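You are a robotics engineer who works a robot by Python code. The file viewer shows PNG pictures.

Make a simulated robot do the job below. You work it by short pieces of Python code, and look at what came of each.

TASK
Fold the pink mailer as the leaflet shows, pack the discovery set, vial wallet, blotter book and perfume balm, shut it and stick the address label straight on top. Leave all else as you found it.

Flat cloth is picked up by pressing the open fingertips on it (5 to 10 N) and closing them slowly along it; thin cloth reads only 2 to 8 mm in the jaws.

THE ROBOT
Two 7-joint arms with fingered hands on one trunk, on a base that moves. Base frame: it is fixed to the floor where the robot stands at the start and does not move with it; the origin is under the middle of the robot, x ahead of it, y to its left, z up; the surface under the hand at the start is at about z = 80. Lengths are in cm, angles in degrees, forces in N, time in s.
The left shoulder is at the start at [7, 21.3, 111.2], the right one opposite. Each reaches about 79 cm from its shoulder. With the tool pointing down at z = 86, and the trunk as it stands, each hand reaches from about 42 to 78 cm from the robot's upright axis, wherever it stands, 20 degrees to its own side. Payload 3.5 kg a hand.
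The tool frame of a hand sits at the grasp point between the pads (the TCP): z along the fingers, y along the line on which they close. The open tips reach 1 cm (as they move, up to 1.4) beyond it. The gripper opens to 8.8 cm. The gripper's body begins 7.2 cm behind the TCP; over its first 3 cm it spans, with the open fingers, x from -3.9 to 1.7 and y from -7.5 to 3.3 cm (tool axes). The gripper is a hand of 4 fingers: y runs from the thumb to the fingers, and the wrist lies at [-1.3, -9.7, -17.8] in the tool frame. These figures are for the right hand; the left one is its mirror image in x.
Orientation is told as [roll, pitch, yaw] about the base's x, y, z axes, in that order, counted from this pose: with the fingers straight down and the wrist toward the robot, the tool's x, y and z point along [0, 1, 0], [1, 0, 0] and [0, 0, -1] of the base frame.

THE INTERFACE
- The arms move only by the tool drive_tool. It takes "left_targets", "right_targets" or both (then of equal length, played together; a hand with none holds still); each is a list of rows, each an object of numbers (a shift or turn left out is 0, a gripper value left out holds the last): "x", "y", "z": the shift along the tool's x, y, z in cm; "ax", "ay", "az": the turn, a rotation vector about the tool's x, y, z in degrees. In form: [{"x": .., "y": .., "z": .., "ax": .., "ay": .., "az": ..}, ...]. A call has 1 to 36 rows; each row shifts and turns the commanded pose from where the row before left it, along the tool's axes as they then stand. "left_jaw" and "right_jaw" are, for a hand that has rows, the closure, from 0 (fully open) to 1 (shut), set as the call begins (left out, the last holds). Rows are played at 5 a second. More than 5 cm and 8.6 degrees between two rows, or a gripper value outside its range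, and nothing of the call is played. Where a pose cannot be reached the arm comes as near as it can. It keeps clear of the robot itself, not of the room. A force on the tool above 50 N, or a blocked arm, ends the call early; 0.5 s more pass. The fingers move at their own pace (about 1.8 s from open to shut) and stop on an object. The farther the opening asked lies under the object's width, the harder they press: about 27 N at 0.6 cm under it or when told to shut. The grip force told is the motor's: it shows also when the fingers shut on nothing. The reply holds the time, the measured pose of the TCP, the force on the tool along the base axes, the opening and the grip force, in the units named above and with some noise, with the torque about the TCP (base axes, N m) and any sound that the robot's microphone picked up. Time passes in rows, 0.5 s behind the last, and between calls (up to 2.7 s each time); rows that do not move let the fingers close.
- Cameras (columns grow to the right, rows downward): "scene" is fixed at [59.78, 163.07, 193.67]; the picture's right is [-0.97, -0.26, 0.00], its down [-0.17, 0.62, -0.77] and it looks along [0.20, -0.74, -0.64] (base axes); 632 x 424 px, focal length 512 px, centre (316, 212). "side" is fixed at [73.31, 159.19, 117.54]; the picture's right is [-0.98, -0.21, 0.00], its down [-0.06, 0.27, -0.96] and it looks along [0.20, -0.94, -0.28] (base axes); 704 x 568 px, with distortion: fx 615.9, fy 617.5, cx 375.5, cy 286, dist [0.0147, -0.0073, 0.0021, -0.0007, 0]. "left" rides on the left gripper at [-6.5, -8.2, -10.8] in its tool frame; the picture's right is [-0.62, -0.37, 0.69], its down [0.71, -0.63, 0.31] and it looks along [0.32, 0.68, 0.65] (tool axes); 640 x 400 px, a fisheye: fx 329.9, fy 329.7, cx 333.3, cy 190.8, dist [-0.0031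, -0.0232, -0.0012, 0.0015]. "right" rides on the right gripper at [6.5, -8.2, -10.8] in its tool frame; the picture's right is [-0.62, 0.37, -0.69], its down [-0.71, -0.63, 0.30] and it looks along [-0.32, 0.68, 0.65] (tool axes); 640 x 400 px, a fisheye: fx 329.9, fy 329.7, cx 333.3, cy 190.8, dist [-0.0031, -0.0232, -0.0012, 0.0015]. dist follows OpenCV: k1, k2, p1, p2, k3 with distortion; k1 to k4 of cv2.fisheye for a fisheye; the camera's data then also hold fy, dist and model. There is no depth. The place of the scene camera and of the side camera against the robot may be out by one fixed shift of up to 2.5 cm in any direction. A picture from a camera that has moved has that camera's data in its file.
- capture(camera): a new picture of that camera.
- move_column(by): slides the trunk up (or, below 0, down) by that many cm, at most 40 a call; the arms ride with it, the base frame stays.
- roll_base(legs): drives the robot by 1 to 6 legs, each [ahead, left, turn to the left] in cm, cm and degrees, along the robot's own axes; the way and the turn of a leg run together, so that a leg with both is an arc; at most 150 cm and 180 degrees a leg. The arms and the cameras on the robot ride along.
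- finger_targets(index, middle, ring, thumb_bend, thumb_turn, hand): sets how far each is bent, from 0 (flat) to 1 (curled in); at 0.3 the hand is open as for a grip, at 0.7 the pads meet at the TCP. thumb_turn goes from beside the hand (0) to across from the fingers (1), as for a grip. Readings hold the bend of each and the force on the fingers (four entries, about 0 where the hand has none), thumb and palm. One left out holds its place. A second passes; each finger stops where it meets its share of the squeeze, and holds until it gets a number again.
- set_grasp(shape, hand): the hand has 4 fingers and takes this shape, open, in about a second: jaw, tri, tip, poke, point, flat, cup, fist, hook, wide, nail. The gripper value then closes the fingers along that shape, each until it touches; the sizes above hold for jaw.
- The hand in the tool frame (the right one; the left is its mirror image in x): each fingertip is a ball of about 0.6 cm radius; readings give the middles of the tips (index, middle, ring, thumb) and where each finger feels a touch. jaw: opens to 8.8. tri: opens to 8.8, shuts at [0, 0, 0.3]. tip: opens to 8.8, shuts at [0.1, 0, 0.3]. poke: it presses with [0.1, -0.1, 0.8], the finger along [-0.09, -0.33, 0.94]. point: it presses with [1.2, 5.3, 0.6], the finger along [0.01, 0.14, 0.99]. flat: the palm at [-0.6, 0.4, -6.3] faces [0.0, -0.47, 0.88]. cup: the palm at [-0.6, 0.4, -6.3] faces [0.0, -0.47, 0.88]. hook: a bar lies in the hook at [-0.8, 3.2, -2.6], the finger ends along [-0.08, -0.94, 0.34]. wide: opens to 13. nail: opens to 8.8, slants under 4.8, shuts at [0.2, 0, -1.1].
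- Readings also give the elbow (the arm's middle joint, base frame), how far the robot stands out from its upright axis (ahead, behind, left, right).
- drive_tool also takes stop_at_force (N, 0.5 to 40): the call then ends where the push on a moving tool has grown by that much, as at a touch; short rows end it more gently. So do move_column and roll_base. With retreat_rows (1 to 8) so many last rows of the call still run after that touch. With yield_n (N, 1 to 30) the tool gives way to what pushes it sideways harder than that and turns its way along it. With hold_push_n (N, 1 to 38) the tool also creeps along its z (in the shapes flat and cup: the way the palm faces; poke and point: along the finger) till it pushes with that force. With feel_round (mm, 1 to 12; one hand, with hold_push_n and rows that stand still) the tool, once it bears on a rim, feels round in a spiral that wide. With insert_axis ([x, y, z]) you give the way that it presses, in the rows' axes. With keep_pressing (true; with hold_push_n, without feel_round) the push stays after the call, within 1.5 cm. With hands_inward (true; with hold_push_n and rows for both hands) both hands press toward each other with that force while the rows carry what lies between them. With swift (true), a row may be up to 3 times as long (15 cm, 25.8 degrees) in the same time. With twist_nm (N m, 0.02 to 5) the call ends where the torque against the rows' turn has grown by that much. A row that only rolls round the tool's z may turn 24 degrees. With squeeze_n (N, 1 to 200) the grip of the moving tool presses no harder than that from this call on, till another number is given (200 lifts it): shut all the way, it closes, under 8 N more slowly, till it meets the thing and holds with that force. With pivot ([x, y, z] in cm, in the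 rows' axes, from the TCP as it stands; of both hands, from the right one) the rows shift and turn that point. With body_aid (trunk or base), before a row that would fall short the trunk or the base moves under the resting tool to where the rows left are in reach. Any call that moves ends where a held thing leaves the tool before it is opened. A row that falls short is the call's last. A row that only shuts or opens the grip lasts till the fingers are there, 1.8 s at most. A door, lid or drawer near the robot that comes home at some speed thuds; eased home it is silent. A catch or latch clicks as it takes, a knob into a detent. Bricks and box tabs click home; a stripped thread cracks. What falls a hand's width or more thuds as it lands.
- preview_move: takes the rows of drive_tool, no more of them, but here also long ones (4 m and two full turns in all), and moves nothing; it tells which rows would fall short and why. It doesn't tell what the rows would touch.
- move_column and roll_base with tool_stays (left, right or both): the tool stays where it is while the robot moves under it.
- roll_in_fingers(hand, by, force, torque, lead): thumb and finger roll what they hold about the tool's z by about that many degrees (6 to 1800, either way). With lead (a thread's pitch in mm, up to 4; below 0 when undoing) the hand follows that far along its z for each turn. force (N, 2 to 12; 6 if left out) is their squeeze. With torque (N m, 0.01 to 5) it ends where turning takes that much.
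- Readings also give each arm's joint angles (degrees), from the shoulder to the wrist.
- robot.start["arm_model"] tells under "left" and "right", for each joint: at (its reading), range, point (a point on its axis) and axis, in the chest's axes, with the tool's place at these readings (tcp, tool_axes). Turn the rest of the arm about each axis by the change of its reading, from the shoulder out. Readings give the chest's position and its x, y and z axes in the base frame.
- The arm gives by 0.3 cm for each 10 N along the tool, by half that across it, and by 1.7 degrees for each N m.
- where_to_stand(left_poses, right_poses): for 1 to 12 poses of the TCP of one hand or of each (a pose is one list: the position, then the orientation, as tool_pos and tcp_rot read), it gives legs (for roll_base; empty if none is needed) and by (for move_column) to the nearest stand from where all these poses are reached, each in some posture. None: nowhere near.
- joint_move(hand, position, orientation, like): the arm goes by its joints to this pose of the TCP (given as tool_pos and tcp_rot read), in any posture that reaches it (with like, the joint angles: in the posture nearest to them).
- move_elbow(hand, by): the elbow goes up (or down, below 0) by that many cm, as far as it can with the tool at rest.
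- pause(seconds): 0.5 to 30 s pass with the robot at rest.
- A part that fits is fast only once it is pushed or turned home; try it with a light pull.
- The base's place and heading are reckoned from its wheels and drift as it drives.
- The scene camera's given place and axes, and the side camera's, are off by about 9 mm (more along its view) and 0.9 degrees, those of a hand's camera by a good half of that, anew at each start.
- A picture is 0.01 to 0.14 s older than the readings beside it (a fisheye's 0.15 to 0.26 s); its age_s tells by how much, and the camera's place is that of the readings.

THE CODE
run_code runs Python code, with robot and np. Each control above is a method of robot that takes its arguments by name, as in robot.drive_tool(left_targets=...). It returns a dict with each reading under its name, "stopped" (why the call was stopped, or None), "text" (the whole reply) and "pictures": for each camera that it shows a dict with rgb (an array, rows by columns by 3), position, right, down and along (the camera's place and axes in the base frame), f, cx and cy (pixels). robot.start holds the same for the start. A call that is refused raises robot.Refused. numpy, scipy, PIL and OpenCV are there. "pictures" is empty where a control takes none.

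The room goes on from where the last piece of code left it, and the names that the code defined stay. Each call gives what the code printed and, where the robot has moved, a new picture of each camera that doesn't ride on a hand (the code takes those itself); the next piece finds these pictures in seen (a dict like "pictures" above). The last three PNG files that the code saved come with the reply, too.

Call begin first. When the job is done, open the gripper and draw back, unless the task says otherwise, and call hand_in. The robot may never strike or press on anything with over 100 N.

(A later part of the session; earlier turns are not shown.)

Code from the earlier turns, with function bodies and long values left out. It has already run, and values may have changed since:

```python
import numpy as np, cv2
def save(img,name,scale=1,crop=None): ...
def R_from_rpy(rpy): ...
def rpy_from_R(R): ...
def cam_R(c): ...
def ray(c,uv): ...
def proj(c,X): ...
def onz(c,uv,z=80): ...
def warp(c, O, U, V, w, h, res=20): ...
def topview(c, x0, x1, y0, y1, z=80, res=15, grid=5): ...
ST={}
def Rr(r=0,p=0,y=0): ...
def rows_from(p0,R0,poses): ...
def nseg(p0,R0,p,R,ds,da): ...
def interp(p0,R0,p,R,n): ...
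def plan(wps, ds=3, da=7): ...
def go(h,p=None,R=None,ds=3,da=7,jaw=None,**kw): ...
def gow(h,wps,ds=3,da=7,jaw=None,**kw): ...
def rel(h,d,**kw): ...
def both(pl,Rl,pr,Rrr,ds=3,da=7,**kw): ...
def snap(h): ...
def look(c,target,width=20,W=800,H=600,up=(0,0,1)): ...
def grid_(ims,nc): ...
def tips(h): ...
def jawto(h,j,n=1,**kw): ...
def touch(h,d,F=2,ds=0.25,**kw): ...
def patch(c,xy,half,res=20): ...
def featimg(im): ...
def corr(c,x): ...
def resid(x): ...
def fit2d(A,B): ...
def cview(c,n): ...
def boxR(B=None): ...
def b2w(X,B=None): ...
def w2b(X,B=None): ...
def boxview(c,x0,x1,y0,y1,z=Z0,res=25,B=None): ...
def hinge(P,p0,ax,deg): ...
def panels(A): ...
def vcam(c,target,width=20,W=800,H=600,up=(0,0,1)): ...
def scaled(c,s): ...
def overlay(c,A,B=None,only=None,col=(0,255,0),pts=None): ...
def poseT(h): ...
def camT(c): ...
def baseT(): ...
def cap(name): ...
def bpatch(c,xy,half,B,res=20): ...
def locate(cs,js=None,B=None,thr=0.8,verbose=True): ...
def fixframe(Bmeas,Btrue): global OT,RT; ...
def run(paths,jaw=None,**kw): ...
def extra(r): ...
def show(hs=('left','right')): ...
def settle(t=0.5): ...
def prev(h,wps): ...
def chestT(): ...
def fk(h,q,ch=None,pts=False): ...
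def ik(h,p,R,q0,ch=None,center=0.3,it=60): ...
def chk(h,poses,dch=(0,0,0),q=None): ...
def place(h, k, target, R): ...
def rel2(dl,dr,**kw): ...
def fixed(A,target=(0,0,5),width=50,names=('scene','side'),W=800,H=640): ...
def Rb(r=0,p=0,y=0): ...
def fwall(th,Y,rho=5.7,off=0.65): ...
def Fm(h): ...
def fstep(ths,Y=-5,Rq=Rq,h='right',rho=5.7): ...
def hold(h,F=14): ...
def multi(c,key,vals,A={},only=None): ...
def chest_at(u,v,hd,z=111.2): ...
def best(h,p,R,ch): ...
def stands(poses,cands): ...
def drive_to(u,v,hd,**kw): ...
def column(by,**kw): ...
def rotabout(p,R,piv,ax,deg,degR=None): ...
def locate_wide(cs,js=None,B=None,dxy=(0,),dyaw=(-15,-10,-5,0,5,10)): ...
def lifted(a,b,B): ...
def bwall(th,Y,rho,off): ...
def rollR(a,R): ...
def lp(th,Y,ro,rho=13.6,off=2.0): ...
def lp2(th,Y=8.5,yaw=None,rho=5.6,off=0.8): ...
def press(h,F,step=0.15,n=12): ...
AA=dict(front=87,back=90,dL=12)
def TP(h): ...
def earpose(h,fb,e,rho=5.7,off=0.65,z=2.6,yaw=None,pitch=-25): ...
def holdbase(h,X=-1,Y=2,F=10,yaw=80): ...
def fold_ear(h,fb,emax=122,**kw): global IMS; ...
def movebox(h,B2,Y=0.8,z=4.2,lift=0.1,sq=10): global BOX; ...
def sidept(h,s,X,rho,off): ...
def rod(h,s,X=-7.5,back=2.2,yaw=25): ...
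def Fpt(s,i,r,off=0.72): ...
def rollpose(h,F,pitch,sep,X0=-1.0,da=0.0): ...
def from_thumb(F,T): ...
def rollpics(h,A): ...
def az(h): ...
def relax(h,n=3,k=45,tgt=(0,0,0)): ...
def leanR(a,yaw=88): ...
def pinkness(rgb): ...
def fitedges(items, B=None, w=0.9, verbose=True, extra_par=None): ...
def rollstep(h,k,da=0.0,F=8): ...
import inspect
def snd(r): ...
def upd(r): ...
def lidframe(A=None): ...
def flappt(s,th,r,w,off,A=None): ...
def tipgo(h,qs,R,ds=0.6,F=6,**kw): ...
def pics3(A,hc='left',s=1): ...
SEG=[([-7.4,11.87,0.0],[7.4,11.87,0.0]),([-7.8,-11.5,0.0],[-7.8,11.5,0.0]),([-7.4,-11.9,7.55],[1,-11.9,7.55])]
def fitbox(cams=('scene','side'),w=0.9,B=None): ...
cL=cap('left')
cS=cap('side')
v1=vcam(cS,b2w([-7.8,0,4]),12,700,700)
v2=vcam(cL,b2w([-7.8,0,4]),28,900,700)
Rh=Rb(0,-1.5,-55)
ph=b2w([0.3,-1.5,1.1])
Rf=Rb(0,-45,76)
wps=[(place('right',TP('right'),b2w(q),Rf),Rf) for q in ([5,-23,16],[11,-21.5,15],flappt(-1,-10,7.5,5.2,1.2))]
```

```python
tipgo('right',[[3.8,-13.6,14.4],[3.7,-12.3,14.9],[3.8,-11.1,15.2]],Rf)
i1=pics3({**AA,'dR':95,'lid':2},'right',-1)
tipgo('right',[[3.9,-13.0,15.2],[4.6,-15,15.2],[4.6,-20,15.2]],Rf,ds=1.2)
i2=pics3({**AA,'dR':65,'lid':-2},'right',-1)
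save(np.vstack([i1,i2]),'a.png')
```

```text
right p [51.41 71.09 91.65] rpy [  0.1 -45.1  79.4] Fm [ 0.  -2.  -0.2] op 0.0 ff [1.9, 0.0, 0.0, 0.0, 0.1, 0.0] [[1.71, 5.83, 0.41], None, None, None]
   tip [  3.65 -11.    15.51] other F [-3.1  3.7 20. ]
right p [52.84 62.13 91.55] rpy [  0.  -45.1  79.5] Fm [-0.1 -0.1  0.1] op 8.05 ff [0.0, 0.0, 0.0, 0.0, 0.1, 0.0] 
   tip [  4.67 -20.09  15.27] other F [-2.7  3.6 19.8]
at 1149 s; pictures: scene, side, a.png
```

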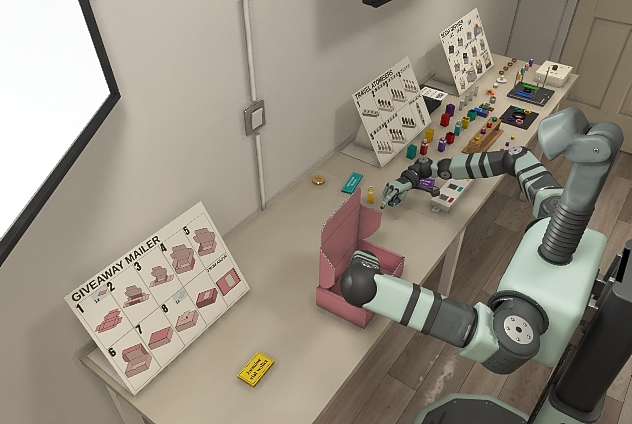

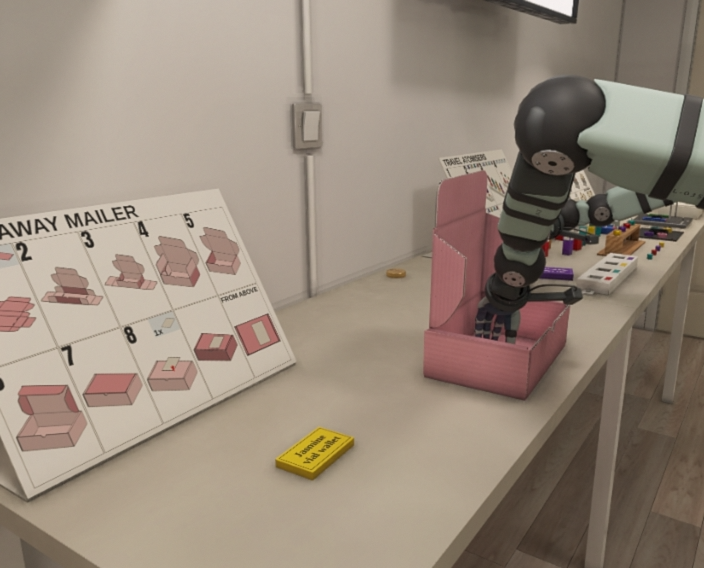

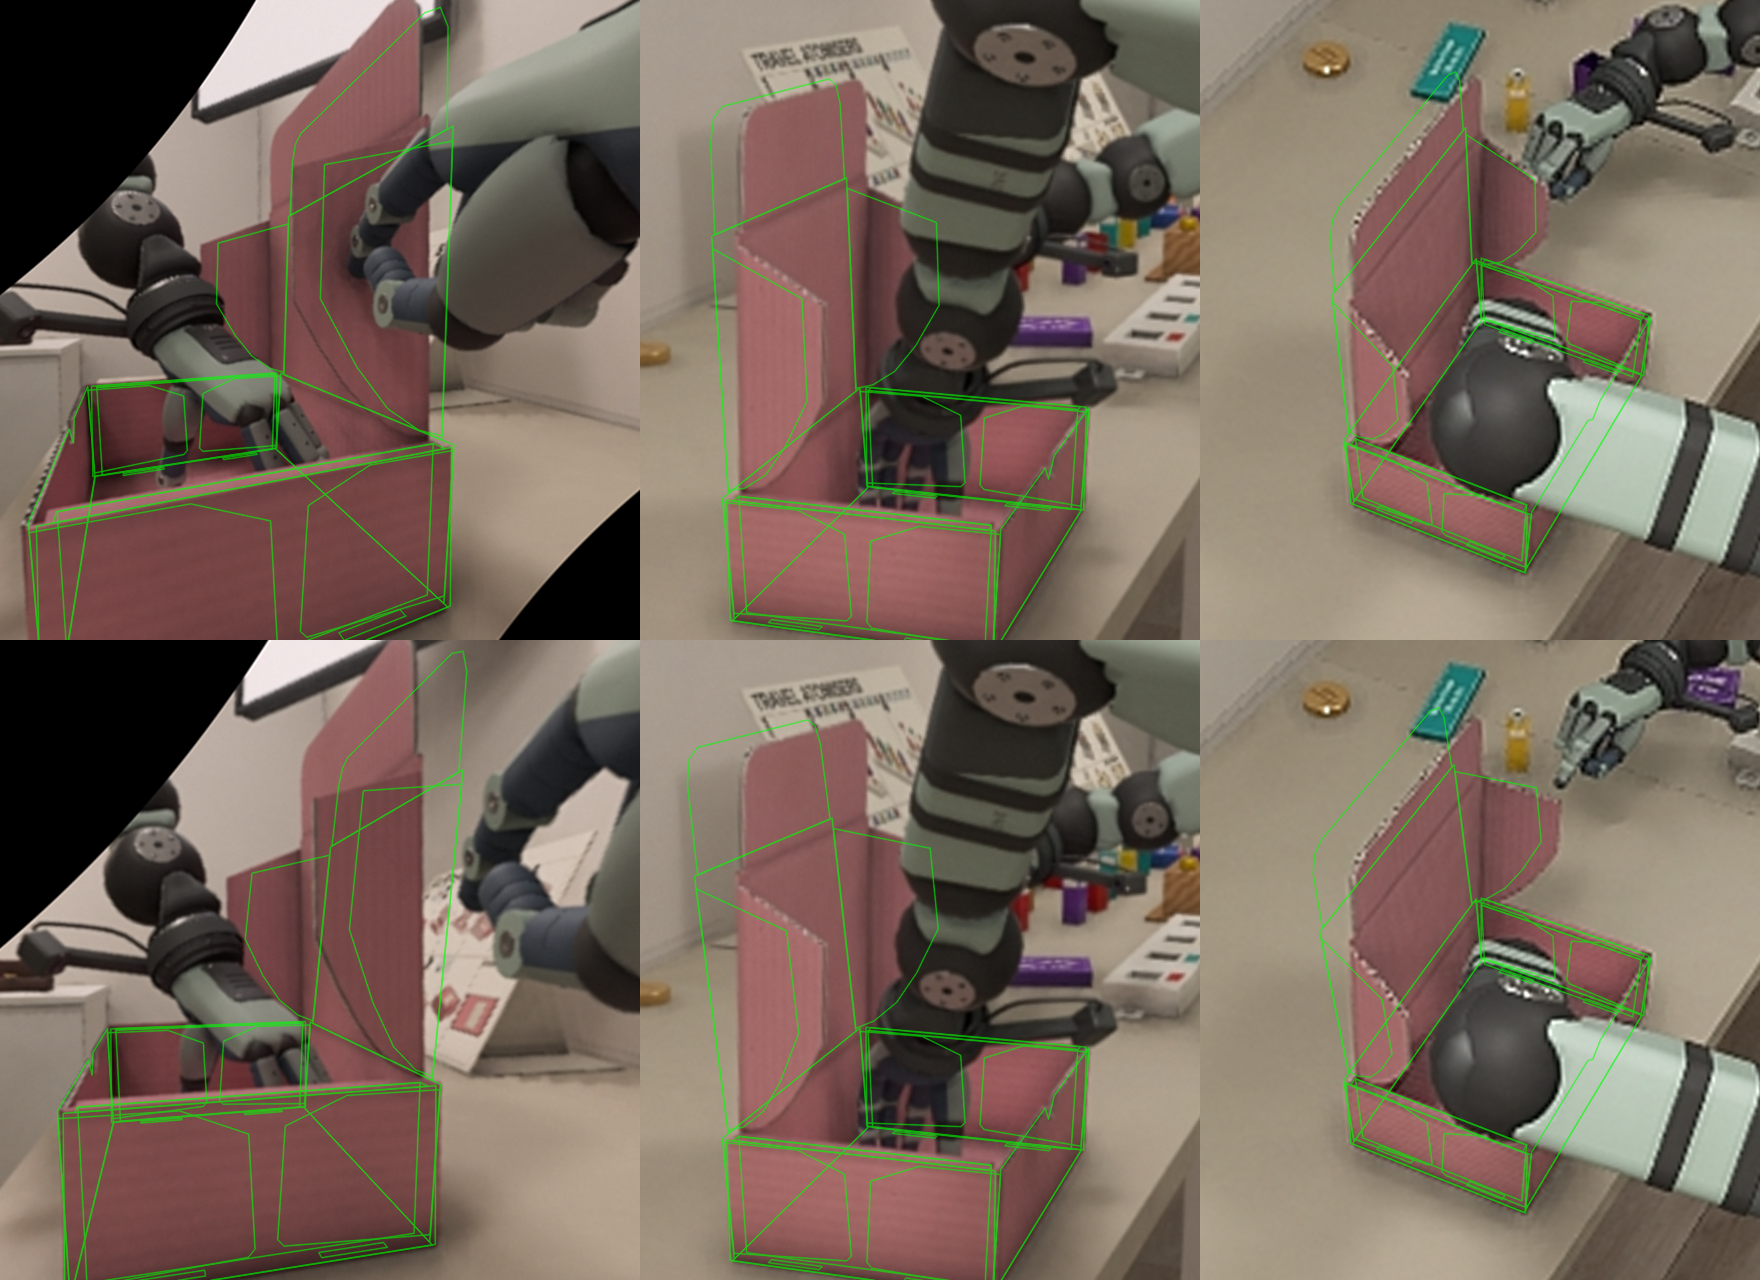

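```python
AA.update(dR=68,lid=2,back=89)
rel('left',[0,0,1],ds=0.5); gow('left',[(b2w([-1.5,-1,3]),Rh),(b2w([-1.5,-1,13]),Rh),(b2w([-7,6,16]),Rh),(b2w([-7,26,18]),Rb(0,0,-30))])
gow('right',[(b2w([-2,-26,18]),Rb(0,-20,60)),(b2w([-4,-27,20]),Rb(0,0,30))]); upd(robot.set_grasp(shape='jaw',hand='right'))
gow('left',[(np.array([45,126,97.]),Rr(0,0,0))]); settle(); show()
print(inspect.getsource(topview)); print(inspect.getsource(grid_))
cL=cap('left'); BOX=fitbox()
save(np.hstack([topview(cL,45,62,114,133,81.2,0.025),look(cL,[53.5,123.5,81],16,680,680)]),'a.png')
save(pics3(AA,'right',0),'b.png')
```

```text
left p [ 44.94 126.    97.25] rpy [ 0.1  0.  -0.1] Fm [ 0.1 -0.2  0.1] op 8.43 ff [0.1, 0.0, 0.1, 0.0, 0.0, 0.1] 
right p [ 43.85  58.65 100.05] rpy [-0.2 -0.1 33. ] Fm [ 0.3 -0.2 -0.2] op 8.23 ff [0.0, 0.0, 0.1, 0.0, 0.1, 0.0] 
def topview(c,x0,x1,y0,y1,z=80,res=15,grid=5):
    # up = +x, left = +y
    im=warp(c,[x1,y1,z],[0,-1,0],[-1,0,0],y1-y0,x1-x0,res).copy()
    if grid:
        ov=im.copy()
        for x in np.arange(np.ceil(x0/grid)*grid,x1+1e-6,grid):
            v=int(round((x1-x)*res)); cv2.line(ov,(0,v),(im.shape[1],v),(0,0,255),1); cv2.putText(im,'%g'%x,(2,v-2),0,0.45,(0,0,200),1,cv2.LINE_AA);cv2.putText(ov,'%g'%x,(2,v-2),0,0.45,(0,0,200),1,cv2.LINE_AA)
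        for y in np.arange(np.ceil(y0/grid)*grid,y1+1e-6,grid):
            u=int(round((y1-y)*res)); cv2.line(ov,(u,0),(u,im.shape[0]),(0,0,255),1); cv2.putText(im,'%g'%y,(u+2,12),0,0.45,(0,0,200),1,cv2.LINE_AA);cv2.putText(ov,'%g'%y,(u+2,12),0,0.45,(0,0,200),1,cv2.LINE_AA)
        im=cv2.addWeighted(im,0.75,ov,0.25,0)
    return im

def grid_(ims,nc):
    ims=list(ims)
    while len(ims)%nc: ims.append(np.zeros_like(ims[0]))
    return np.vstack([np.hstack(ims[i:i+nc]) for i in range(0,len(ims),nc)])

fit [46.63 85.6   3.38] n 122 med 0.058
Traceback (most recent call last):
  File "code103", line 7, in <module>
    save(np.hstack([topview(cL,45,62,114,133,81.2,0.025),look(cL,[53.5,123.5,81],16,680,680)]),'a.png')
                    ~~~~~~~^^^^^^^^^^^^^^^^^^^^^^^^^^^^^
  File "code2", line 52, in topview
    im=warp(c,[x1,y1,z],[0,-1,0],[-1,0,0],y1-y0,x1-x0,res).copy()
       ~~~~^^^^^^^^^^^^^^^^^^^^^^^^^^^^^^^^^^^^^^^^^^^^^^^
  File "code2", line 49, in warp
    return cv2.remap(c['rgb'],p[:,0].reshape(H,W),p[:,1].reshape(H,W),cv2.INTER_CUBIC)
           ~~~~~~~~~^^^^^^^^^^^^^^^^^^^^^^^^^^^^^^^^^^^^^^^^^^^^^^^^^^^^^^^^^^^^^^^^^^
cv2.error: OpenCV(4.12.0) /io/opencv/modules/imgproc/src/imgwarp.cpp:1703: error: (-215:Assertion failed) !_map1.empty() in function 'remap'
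at 1163 s; pictures: scene, side
```

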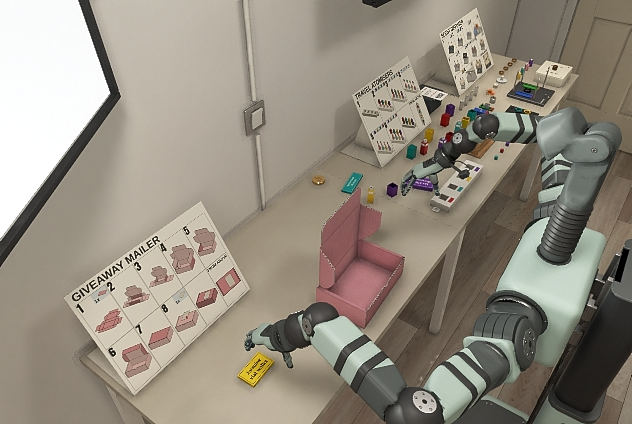

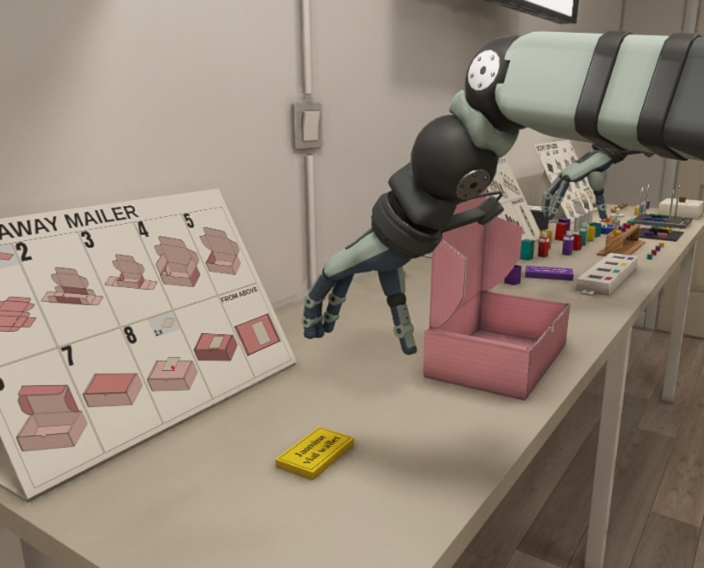

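```python
cS=cap('side'); cC=cap('scene')
save(np.hstack([topview(cL,46,61,116,131,81.2,36),topview(cS,46,61,116,131,81.2,36),topview(cC,46,61,116,131,81.2,36)]),'a.png')
gow('right',[(np.array([50,45,100.]),Rr(0,-15,-15))]); settle()
cR=cap('right'); cC=cap('scene')
save(np.hstack([topview(cR,45,95,15,60,81.5,17),topview(cC,45,95,15,60,81.5,17)]),'b.png'); save(cR['rgb'],'c.png',2)
```

```text
at 1166 s; pictures: scene, side, a.png, b.png, c.png
```

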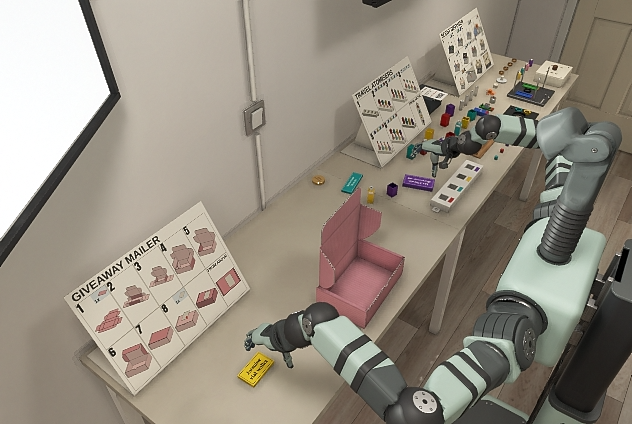

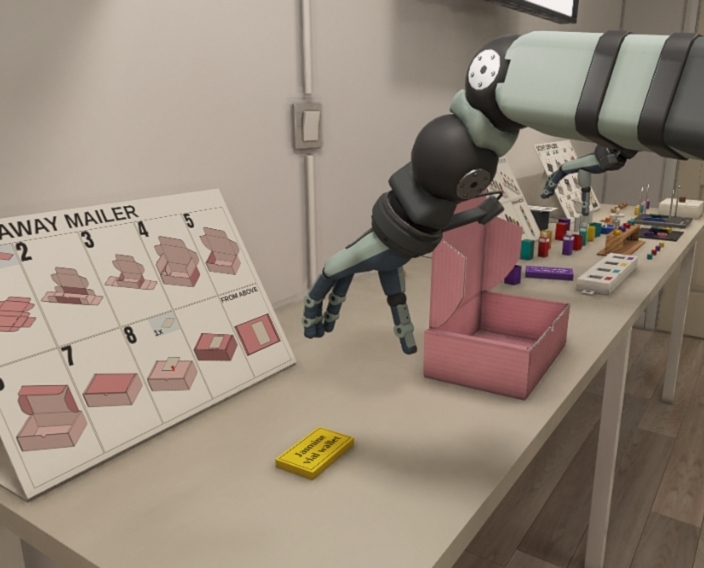

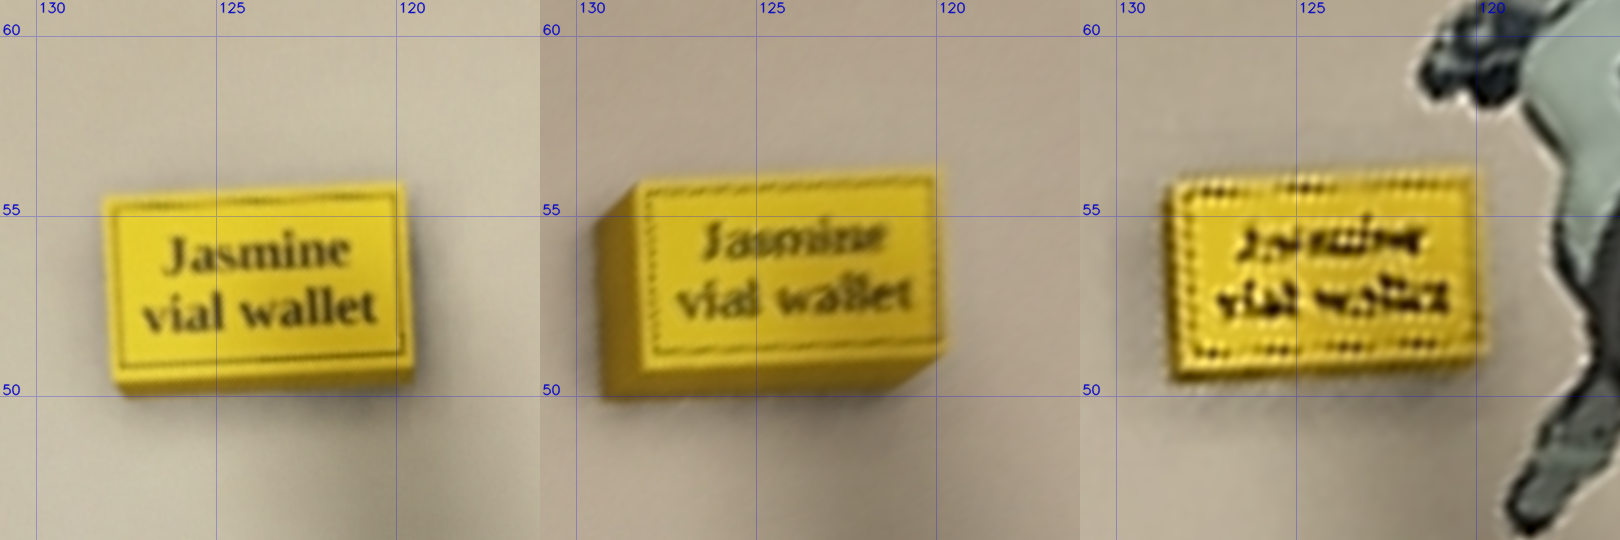

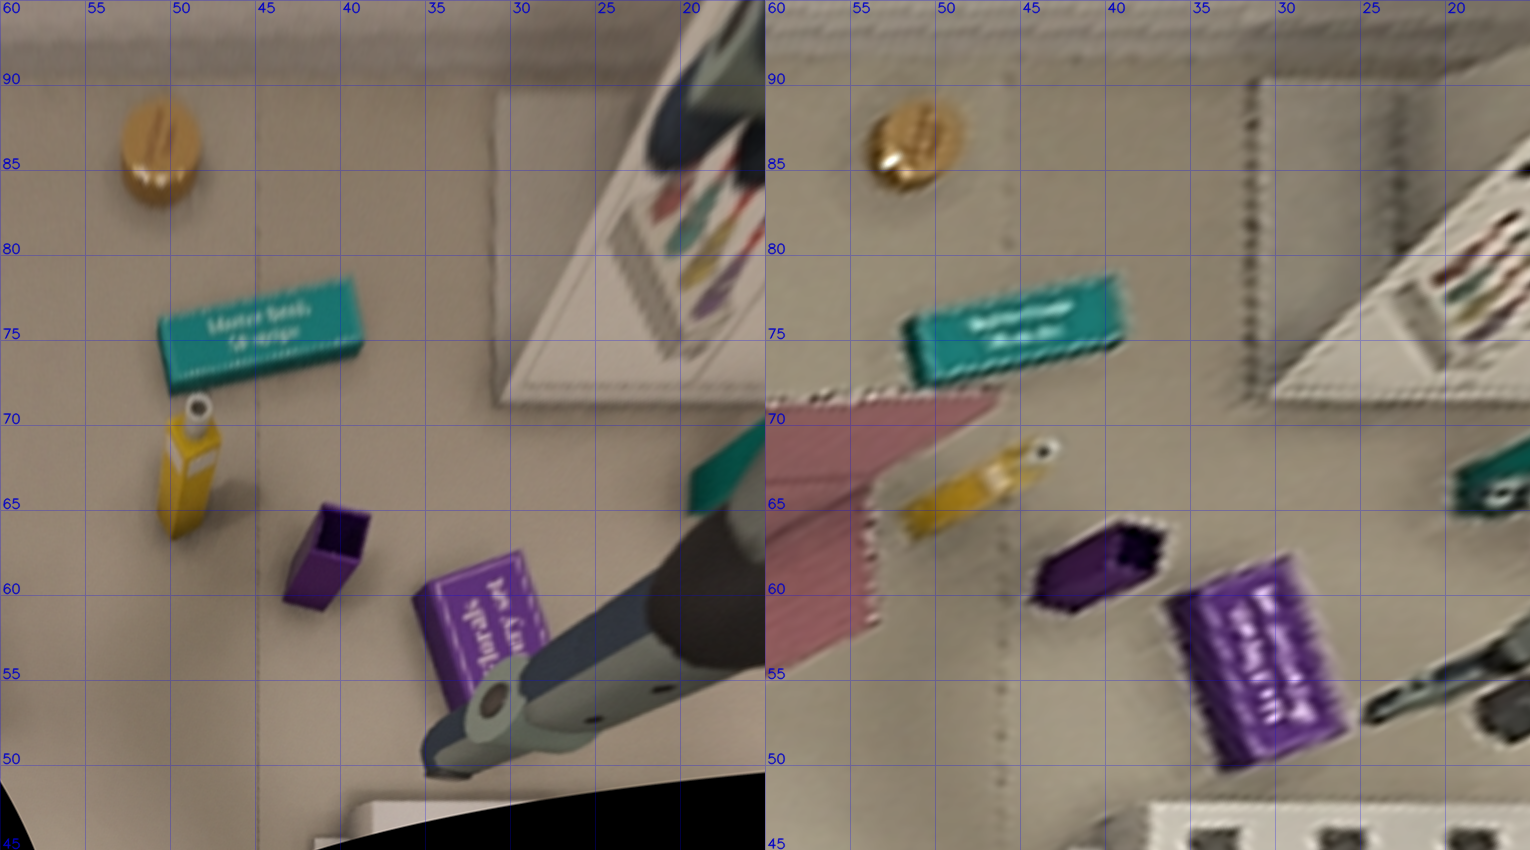

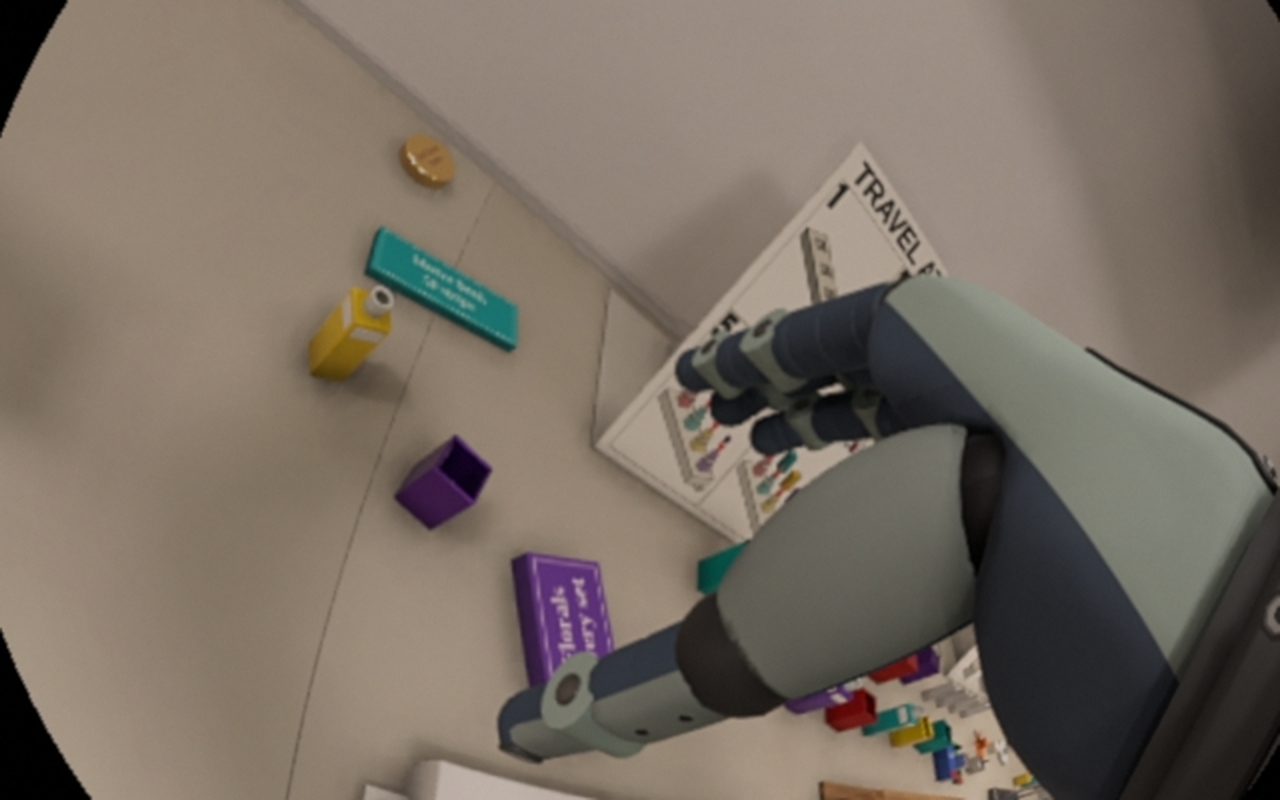

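```python
Pset=np.array([56.1,30.7,81.3]); Rset=Rr(0,0,110)
Pin=b2w([0,4.5,1.5]); Rin=Rb(0,0,90)
stands([('right',Pset,Rset),('right',Pset+[0,0,14],Rset),('right',Pin,Rin),('right',Pin+[0,0,12],Rin)],[(u,v,hd) for u in (0,3) for v in (50,60,68,76) for hd in (-10,0,15,30)])
```

```text
(0, 50, -10)  r: 9 r:25 r:X42 r:X39
(0, 50, 0)  r:43 r:37 r:X34 r:X32
(0, 50, 15)  r:56 r:35 r:X16 r:X16
(0, 50, 30)  r:36 r:10 r:12 r:14
(0, 60, -10)  r:X2 r:X1 r:X27 r:X24
(0, 60, 0)  r:33 r:25 r:X16 r:X13
(0, 60, 15)  r:44 r:33 r:11 r:14
(0, 60, 30)  r:34 r: 9 r:36 r:38
(0, 68, -10)  r:X4 r:X3 r:X13 r:X10
(0, 68, 0)  r:X1 r: 4 r: 4 r: 7
(0, 68, 15)  r:31 r:22 r:28 r:31
(0, 68, 30)  r:34 r:14 r:49 r:45
(0, 76, -10)  r:X6 r:X6 r: 5 r: 8
(0, 76, 0)  r:X5 r:X3 r:21 r:23
(0, 76, 15)  r:X2 r:X2 r:43 r:46
(0, 76, 30)  r:X1 r: 4 r:36 r:32
(3, 50, -10)  r:32 r:34 r:X39 r:X36
(3, 50, 0)  r:47 r:43 r:X32 r:X29
(3, 50, 15)  r:50 r:29 r:X16 r:X13
(3, 50, 30)  r:29 r: 5 r:15 r:17
(3, 60, -10)  r:30 r:24 r:X24 r:X21
(3, 60, 0)  r:42 r:32 r:X13 r:X10
(3, 60, 15)  r:50 r:27 r:14 r:16
(3, 60, 30)  r:25 r: 2 r:37 r:39
(3, 68, -10)  r:X2 r:X0 r:X9 r:X6
(3, 68, 0)  r:28 r:21 r: 8 r:10
(3, 68, 15)  r:38 r:27 r:30 r:32
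(3, 68, 30)  r:26 r: 5 r:43 r:39
(3, 76, -10)  r:X4 r:X3 r: 9 r:12
(3, 76, 0)  r:X2 r:X1 r:23 r:26
(3, 76, 15)  r:18 r:12 r:44 r:41
(3, 76, 30)  r:22 r:13 r:30 r:26
at 1166 s; pictures: none, as the robot has not moved
```

```python
drive_to(1,68,15)
print(prev('right',[(Pset+[0,0,14],Rset),(Pset,Rset)]))
gow('right',[(Pset+[0,0,14],Rset)],jaw=0.0); settle(); show()
cR=cap('right'); cC=cap('scene')
save(np.hstack([topview(cR,46,66,20,45,82,30),topview(cC,46,66,20,45,82,30)]),'a.png'); save(np.hstack([cR['rgb'],pics3(AA,'left',0)[120:520,:640]]),'b.png',1.3)
```

```text
base [ 0.9  68.26 15.69]
PREV every row is in reach
True
left p [ 37.85 121.11  97.03] rpy [ 0.   0.  12.6] Fm [ 0.1  0.3 -0.6] op 8.43 ff [0.0, 0.1, 0.0, 0.1, 0.1, 0.0] 
right p [56.26 30.55 95.12] rpy [  0.   -0.2 110. ] Fm [-0.2 -0.1  0. ] op 8.18 ff [0.0, 0.0, 0.0, 0.0, 0.0, 0.1]
at 1172 s; pictures: scene, side, a.png, b.png
```

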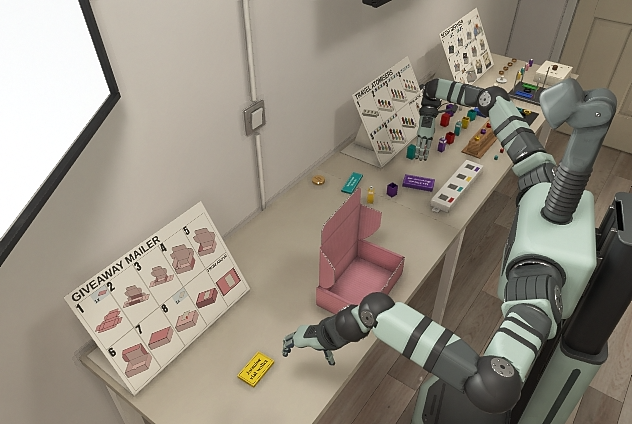

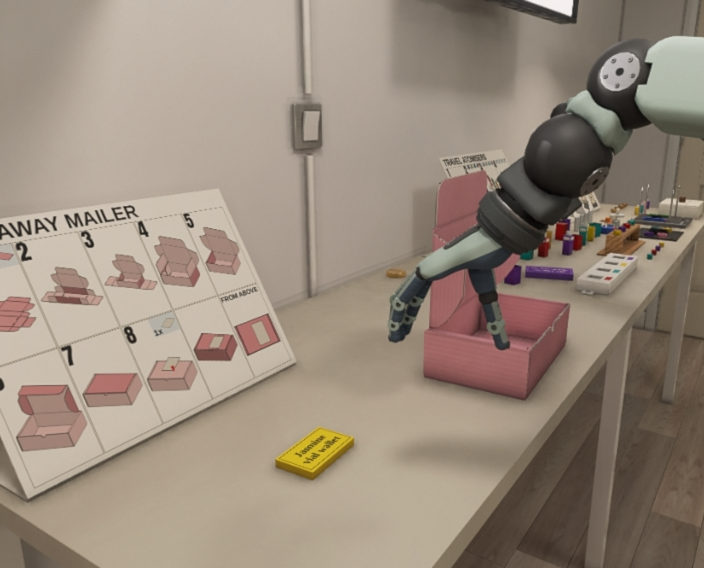

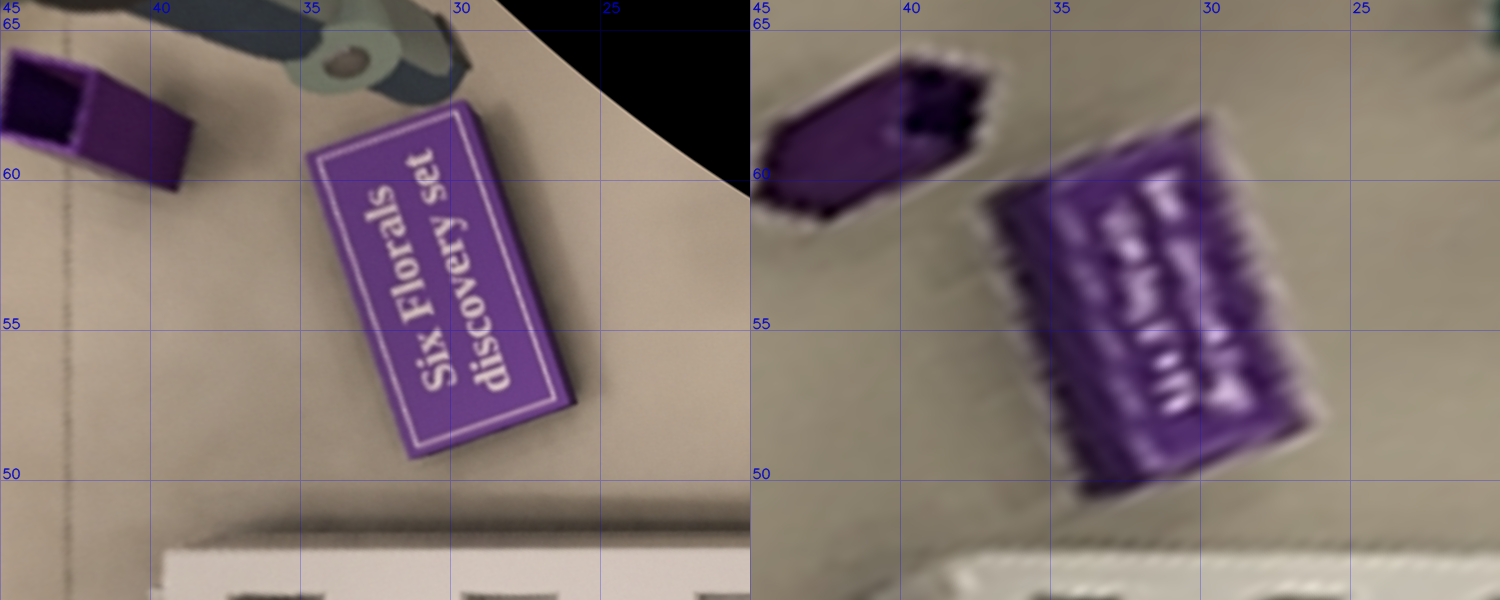

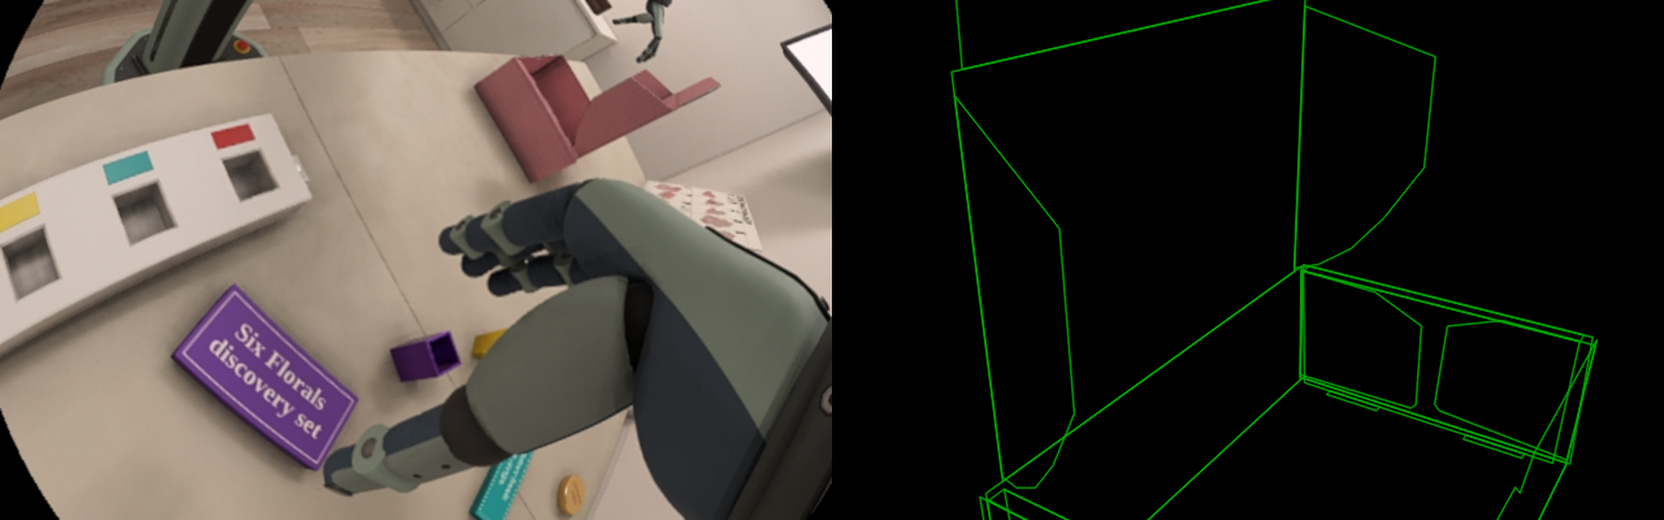

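```python
def pick(h,p,R,jaw,sq=10,up=12,F=3):
    p=np.array(p,float)
    gow(h,[(p+[0,0,4],R)],jaw=jaw,ds=2); gow(h,[(p,R)],ds=0.5,stop_at_force=F); settle(); show([h])
    jawto(h,1.0,1,squeeze_n=sq); settle(); show([h])
    rel(h,[0,0,1.5],ds=0.5); settle(); show([h]); rel(h,[0,0,up-1.5],ds=2); settle(1.0); show([h])
pick('right',[56.2,30.35,81.25],Rr(0,0,109),0.1,up=14)
cR=cap('right'); save(np.hstack([cR['rgb'],look(cap('scene'),poseT('right')[0],25,400,400),look(cap('side'),poseT('right')[0],25,400,400)]),'a.png',1.2)
```

```text
right p [56.29 30.41 81.3 ] rpy [ -0.2   0.  109. ] Fm [-0.  -0.1  0.1] op 7.98 ff [0.1, 0.0, 0.0, 0.0, 0.1, 0.0] 
right p [56.3 30.4 81.3] rpy [ -0.2   0.  109. ] Fm [-0.3 -0.2  0.2] op 5.47 ff [4.1, 2.5, 1.0, 0.1, 7.6, 0.0] [[0.46, 2.88, 0.34], [-0.89, 2.93, 0.26], [-2.31, 2.85, 0.01], [0.05, -2.97, 0.33]]
right p [56.16 30.45 82.92] rpy [ -0.2   0.  109. ] Fm [ 0.2 -0.1 -0.4] op 5.41 ff [5.1, 3.4, 1.0, 0.1, 9.3, 0.1] [[0.43, 2.79, 0.41], [-0.93, 2.8, 0.34], [-2.32, 2.82, -0.03], [0.04, -3.03, 0.28]]
right p [56.22 30.43 95.46] rpy [ -0.2   0.  109. ] Fm [ 0.2  0.2 -0.4] op 5.41 ff [5.1, 3.6, 1.2, 0.0, 9.8, 0.0] [[0.5, 2.79, 0.4], [-0.9, 2.84, 0.27], [-2.31, 2.77, 0.05], [-0.03, -3.0, 0.24]]
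at 1183 s; pictures: scene, side, a.png
```

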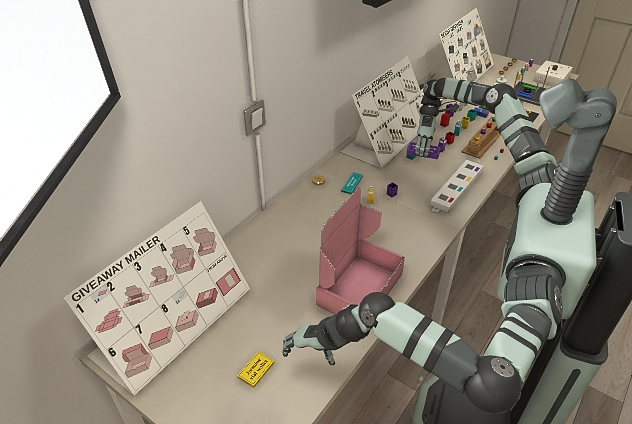

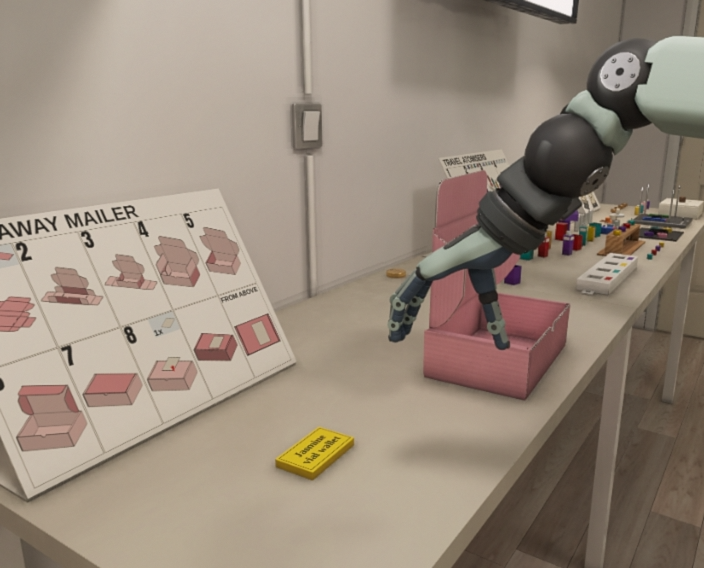

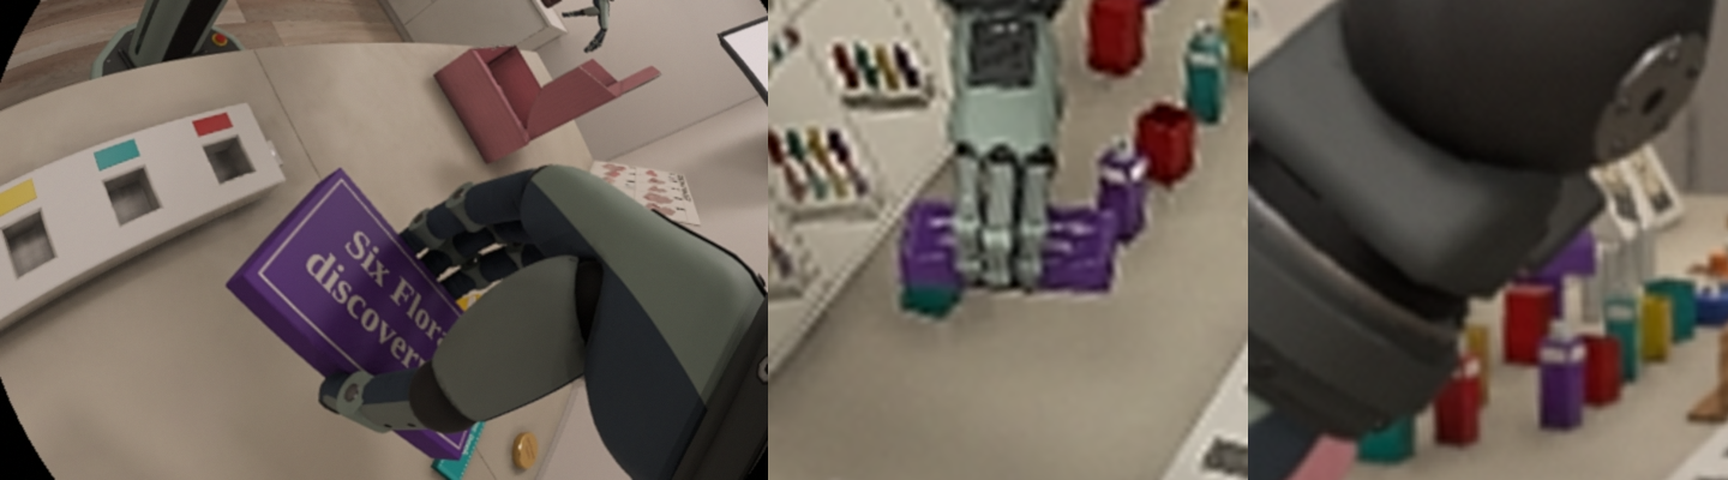

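```python
Rin=Rb(0,0,90)
wp=[(np.array([46,48,95.]),Rr(0,0,98)),(b2w([-6.5,-22,12]),Rin),(b2w([-6.5,3,11.5]),Rin),(b2w([-0.2,4.6,11]),Rin)]
if prev('right',wp+[(b2w([-0.2,4.6,1.5]),Rin)]):
    gow('right',wp,ds=2); settle(); show()
save(pics3(AA,'right',0),'a.png')
```

```text
PREV every row is in reach
left p [ 37.75 121.36  97.17] rpy [ 0.   0.  12.6] Fm [0.1 0.2 0.4] op 8.43 ff [0.1, 0.0, 0.0, 0.0, 0.0, 0.0] 
right p [46.32 90.05 91.07] rpy [-0.3 -0.2 93.3] Fm [-0.  -0.4 -0.6] op 5.38 ff [5.7, 3.3, 0.8, 0.1, 9.7, 0.0] [[0.54, 2.74, 0.28], [-0.83, 2.89, 0.32], [-2.42, 2.77, -0.02], [-0.03, -2.98, 0.33]]
at 1192 s; pictures: scene, side, a.png
```

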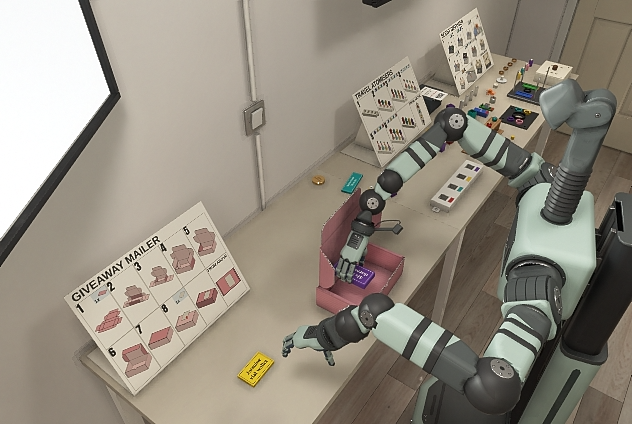

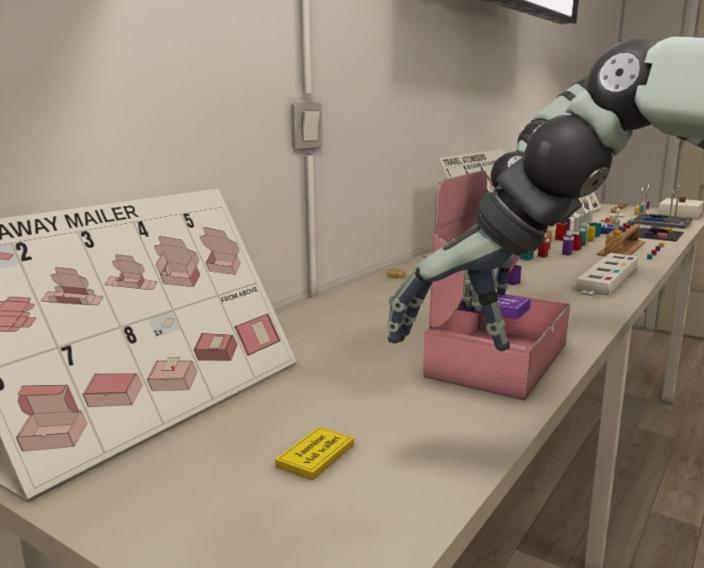

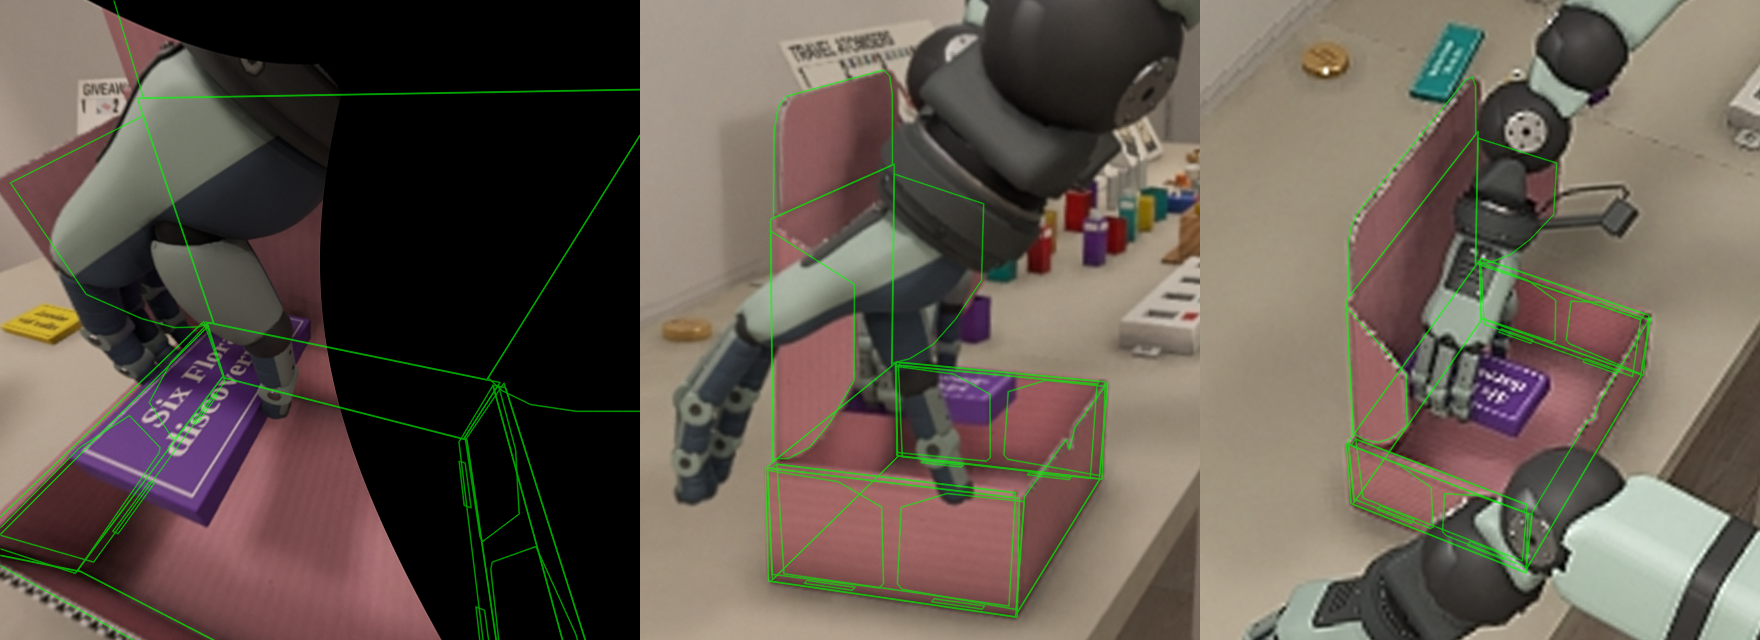

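```python
def putdown(h,pb,R,jaw,zup=11,F=2):
    p=b2w(pb)
    gow(h,[(p+[0,0,1.2],R)],ds=1,stop_at_force=3); touch(h,[0,0,-1.8],F,0.2); settle(); show([h])
    jawto(h,jaw,3); settle(); show([h])
    p1=poseT(h)[0].copy(); p1[2]=80+zup; gow(h,[(p1,R)],ds=1.2,stop_at_force=3); settle()
putdown('right',[-0.2,4.9,1.45],Rin,0.2)
gow('right',[(b2w([-6,0,13]),Rin)],ds=2); settle()
save(pics3(AA,'right',0),'a.png')
```

```text
>> stopped in row 7 (right hand): the force on the tool changed by as much as was asked; the commanded pose now lies on the row's line, as far along as the tool got
right p [45.97 90.54 81.74] rpy [ 0.2 -0.1 93.3] Fm [ 0.6 -0.4 -0.3] op 5.38 ff [5.2, 3.2, 1.1, 0.1, 9.2, 0.1] [[0.52, 2.85, 0.42], [-0.92, 2.84, 0.29], [-2.31, 2.67, 0.05], [0.03, -2.99, 0.22]]
right p [45.96 90.54 81.75] rpy [ 0.2  0.  93.4] Fm [-0.  -0.   0.2] op 7.18 ff [0.0, 0.0, 0.0, 0.0, 0.0, 0.1]
at 1207 s; pictures: scene, side, a.png
```

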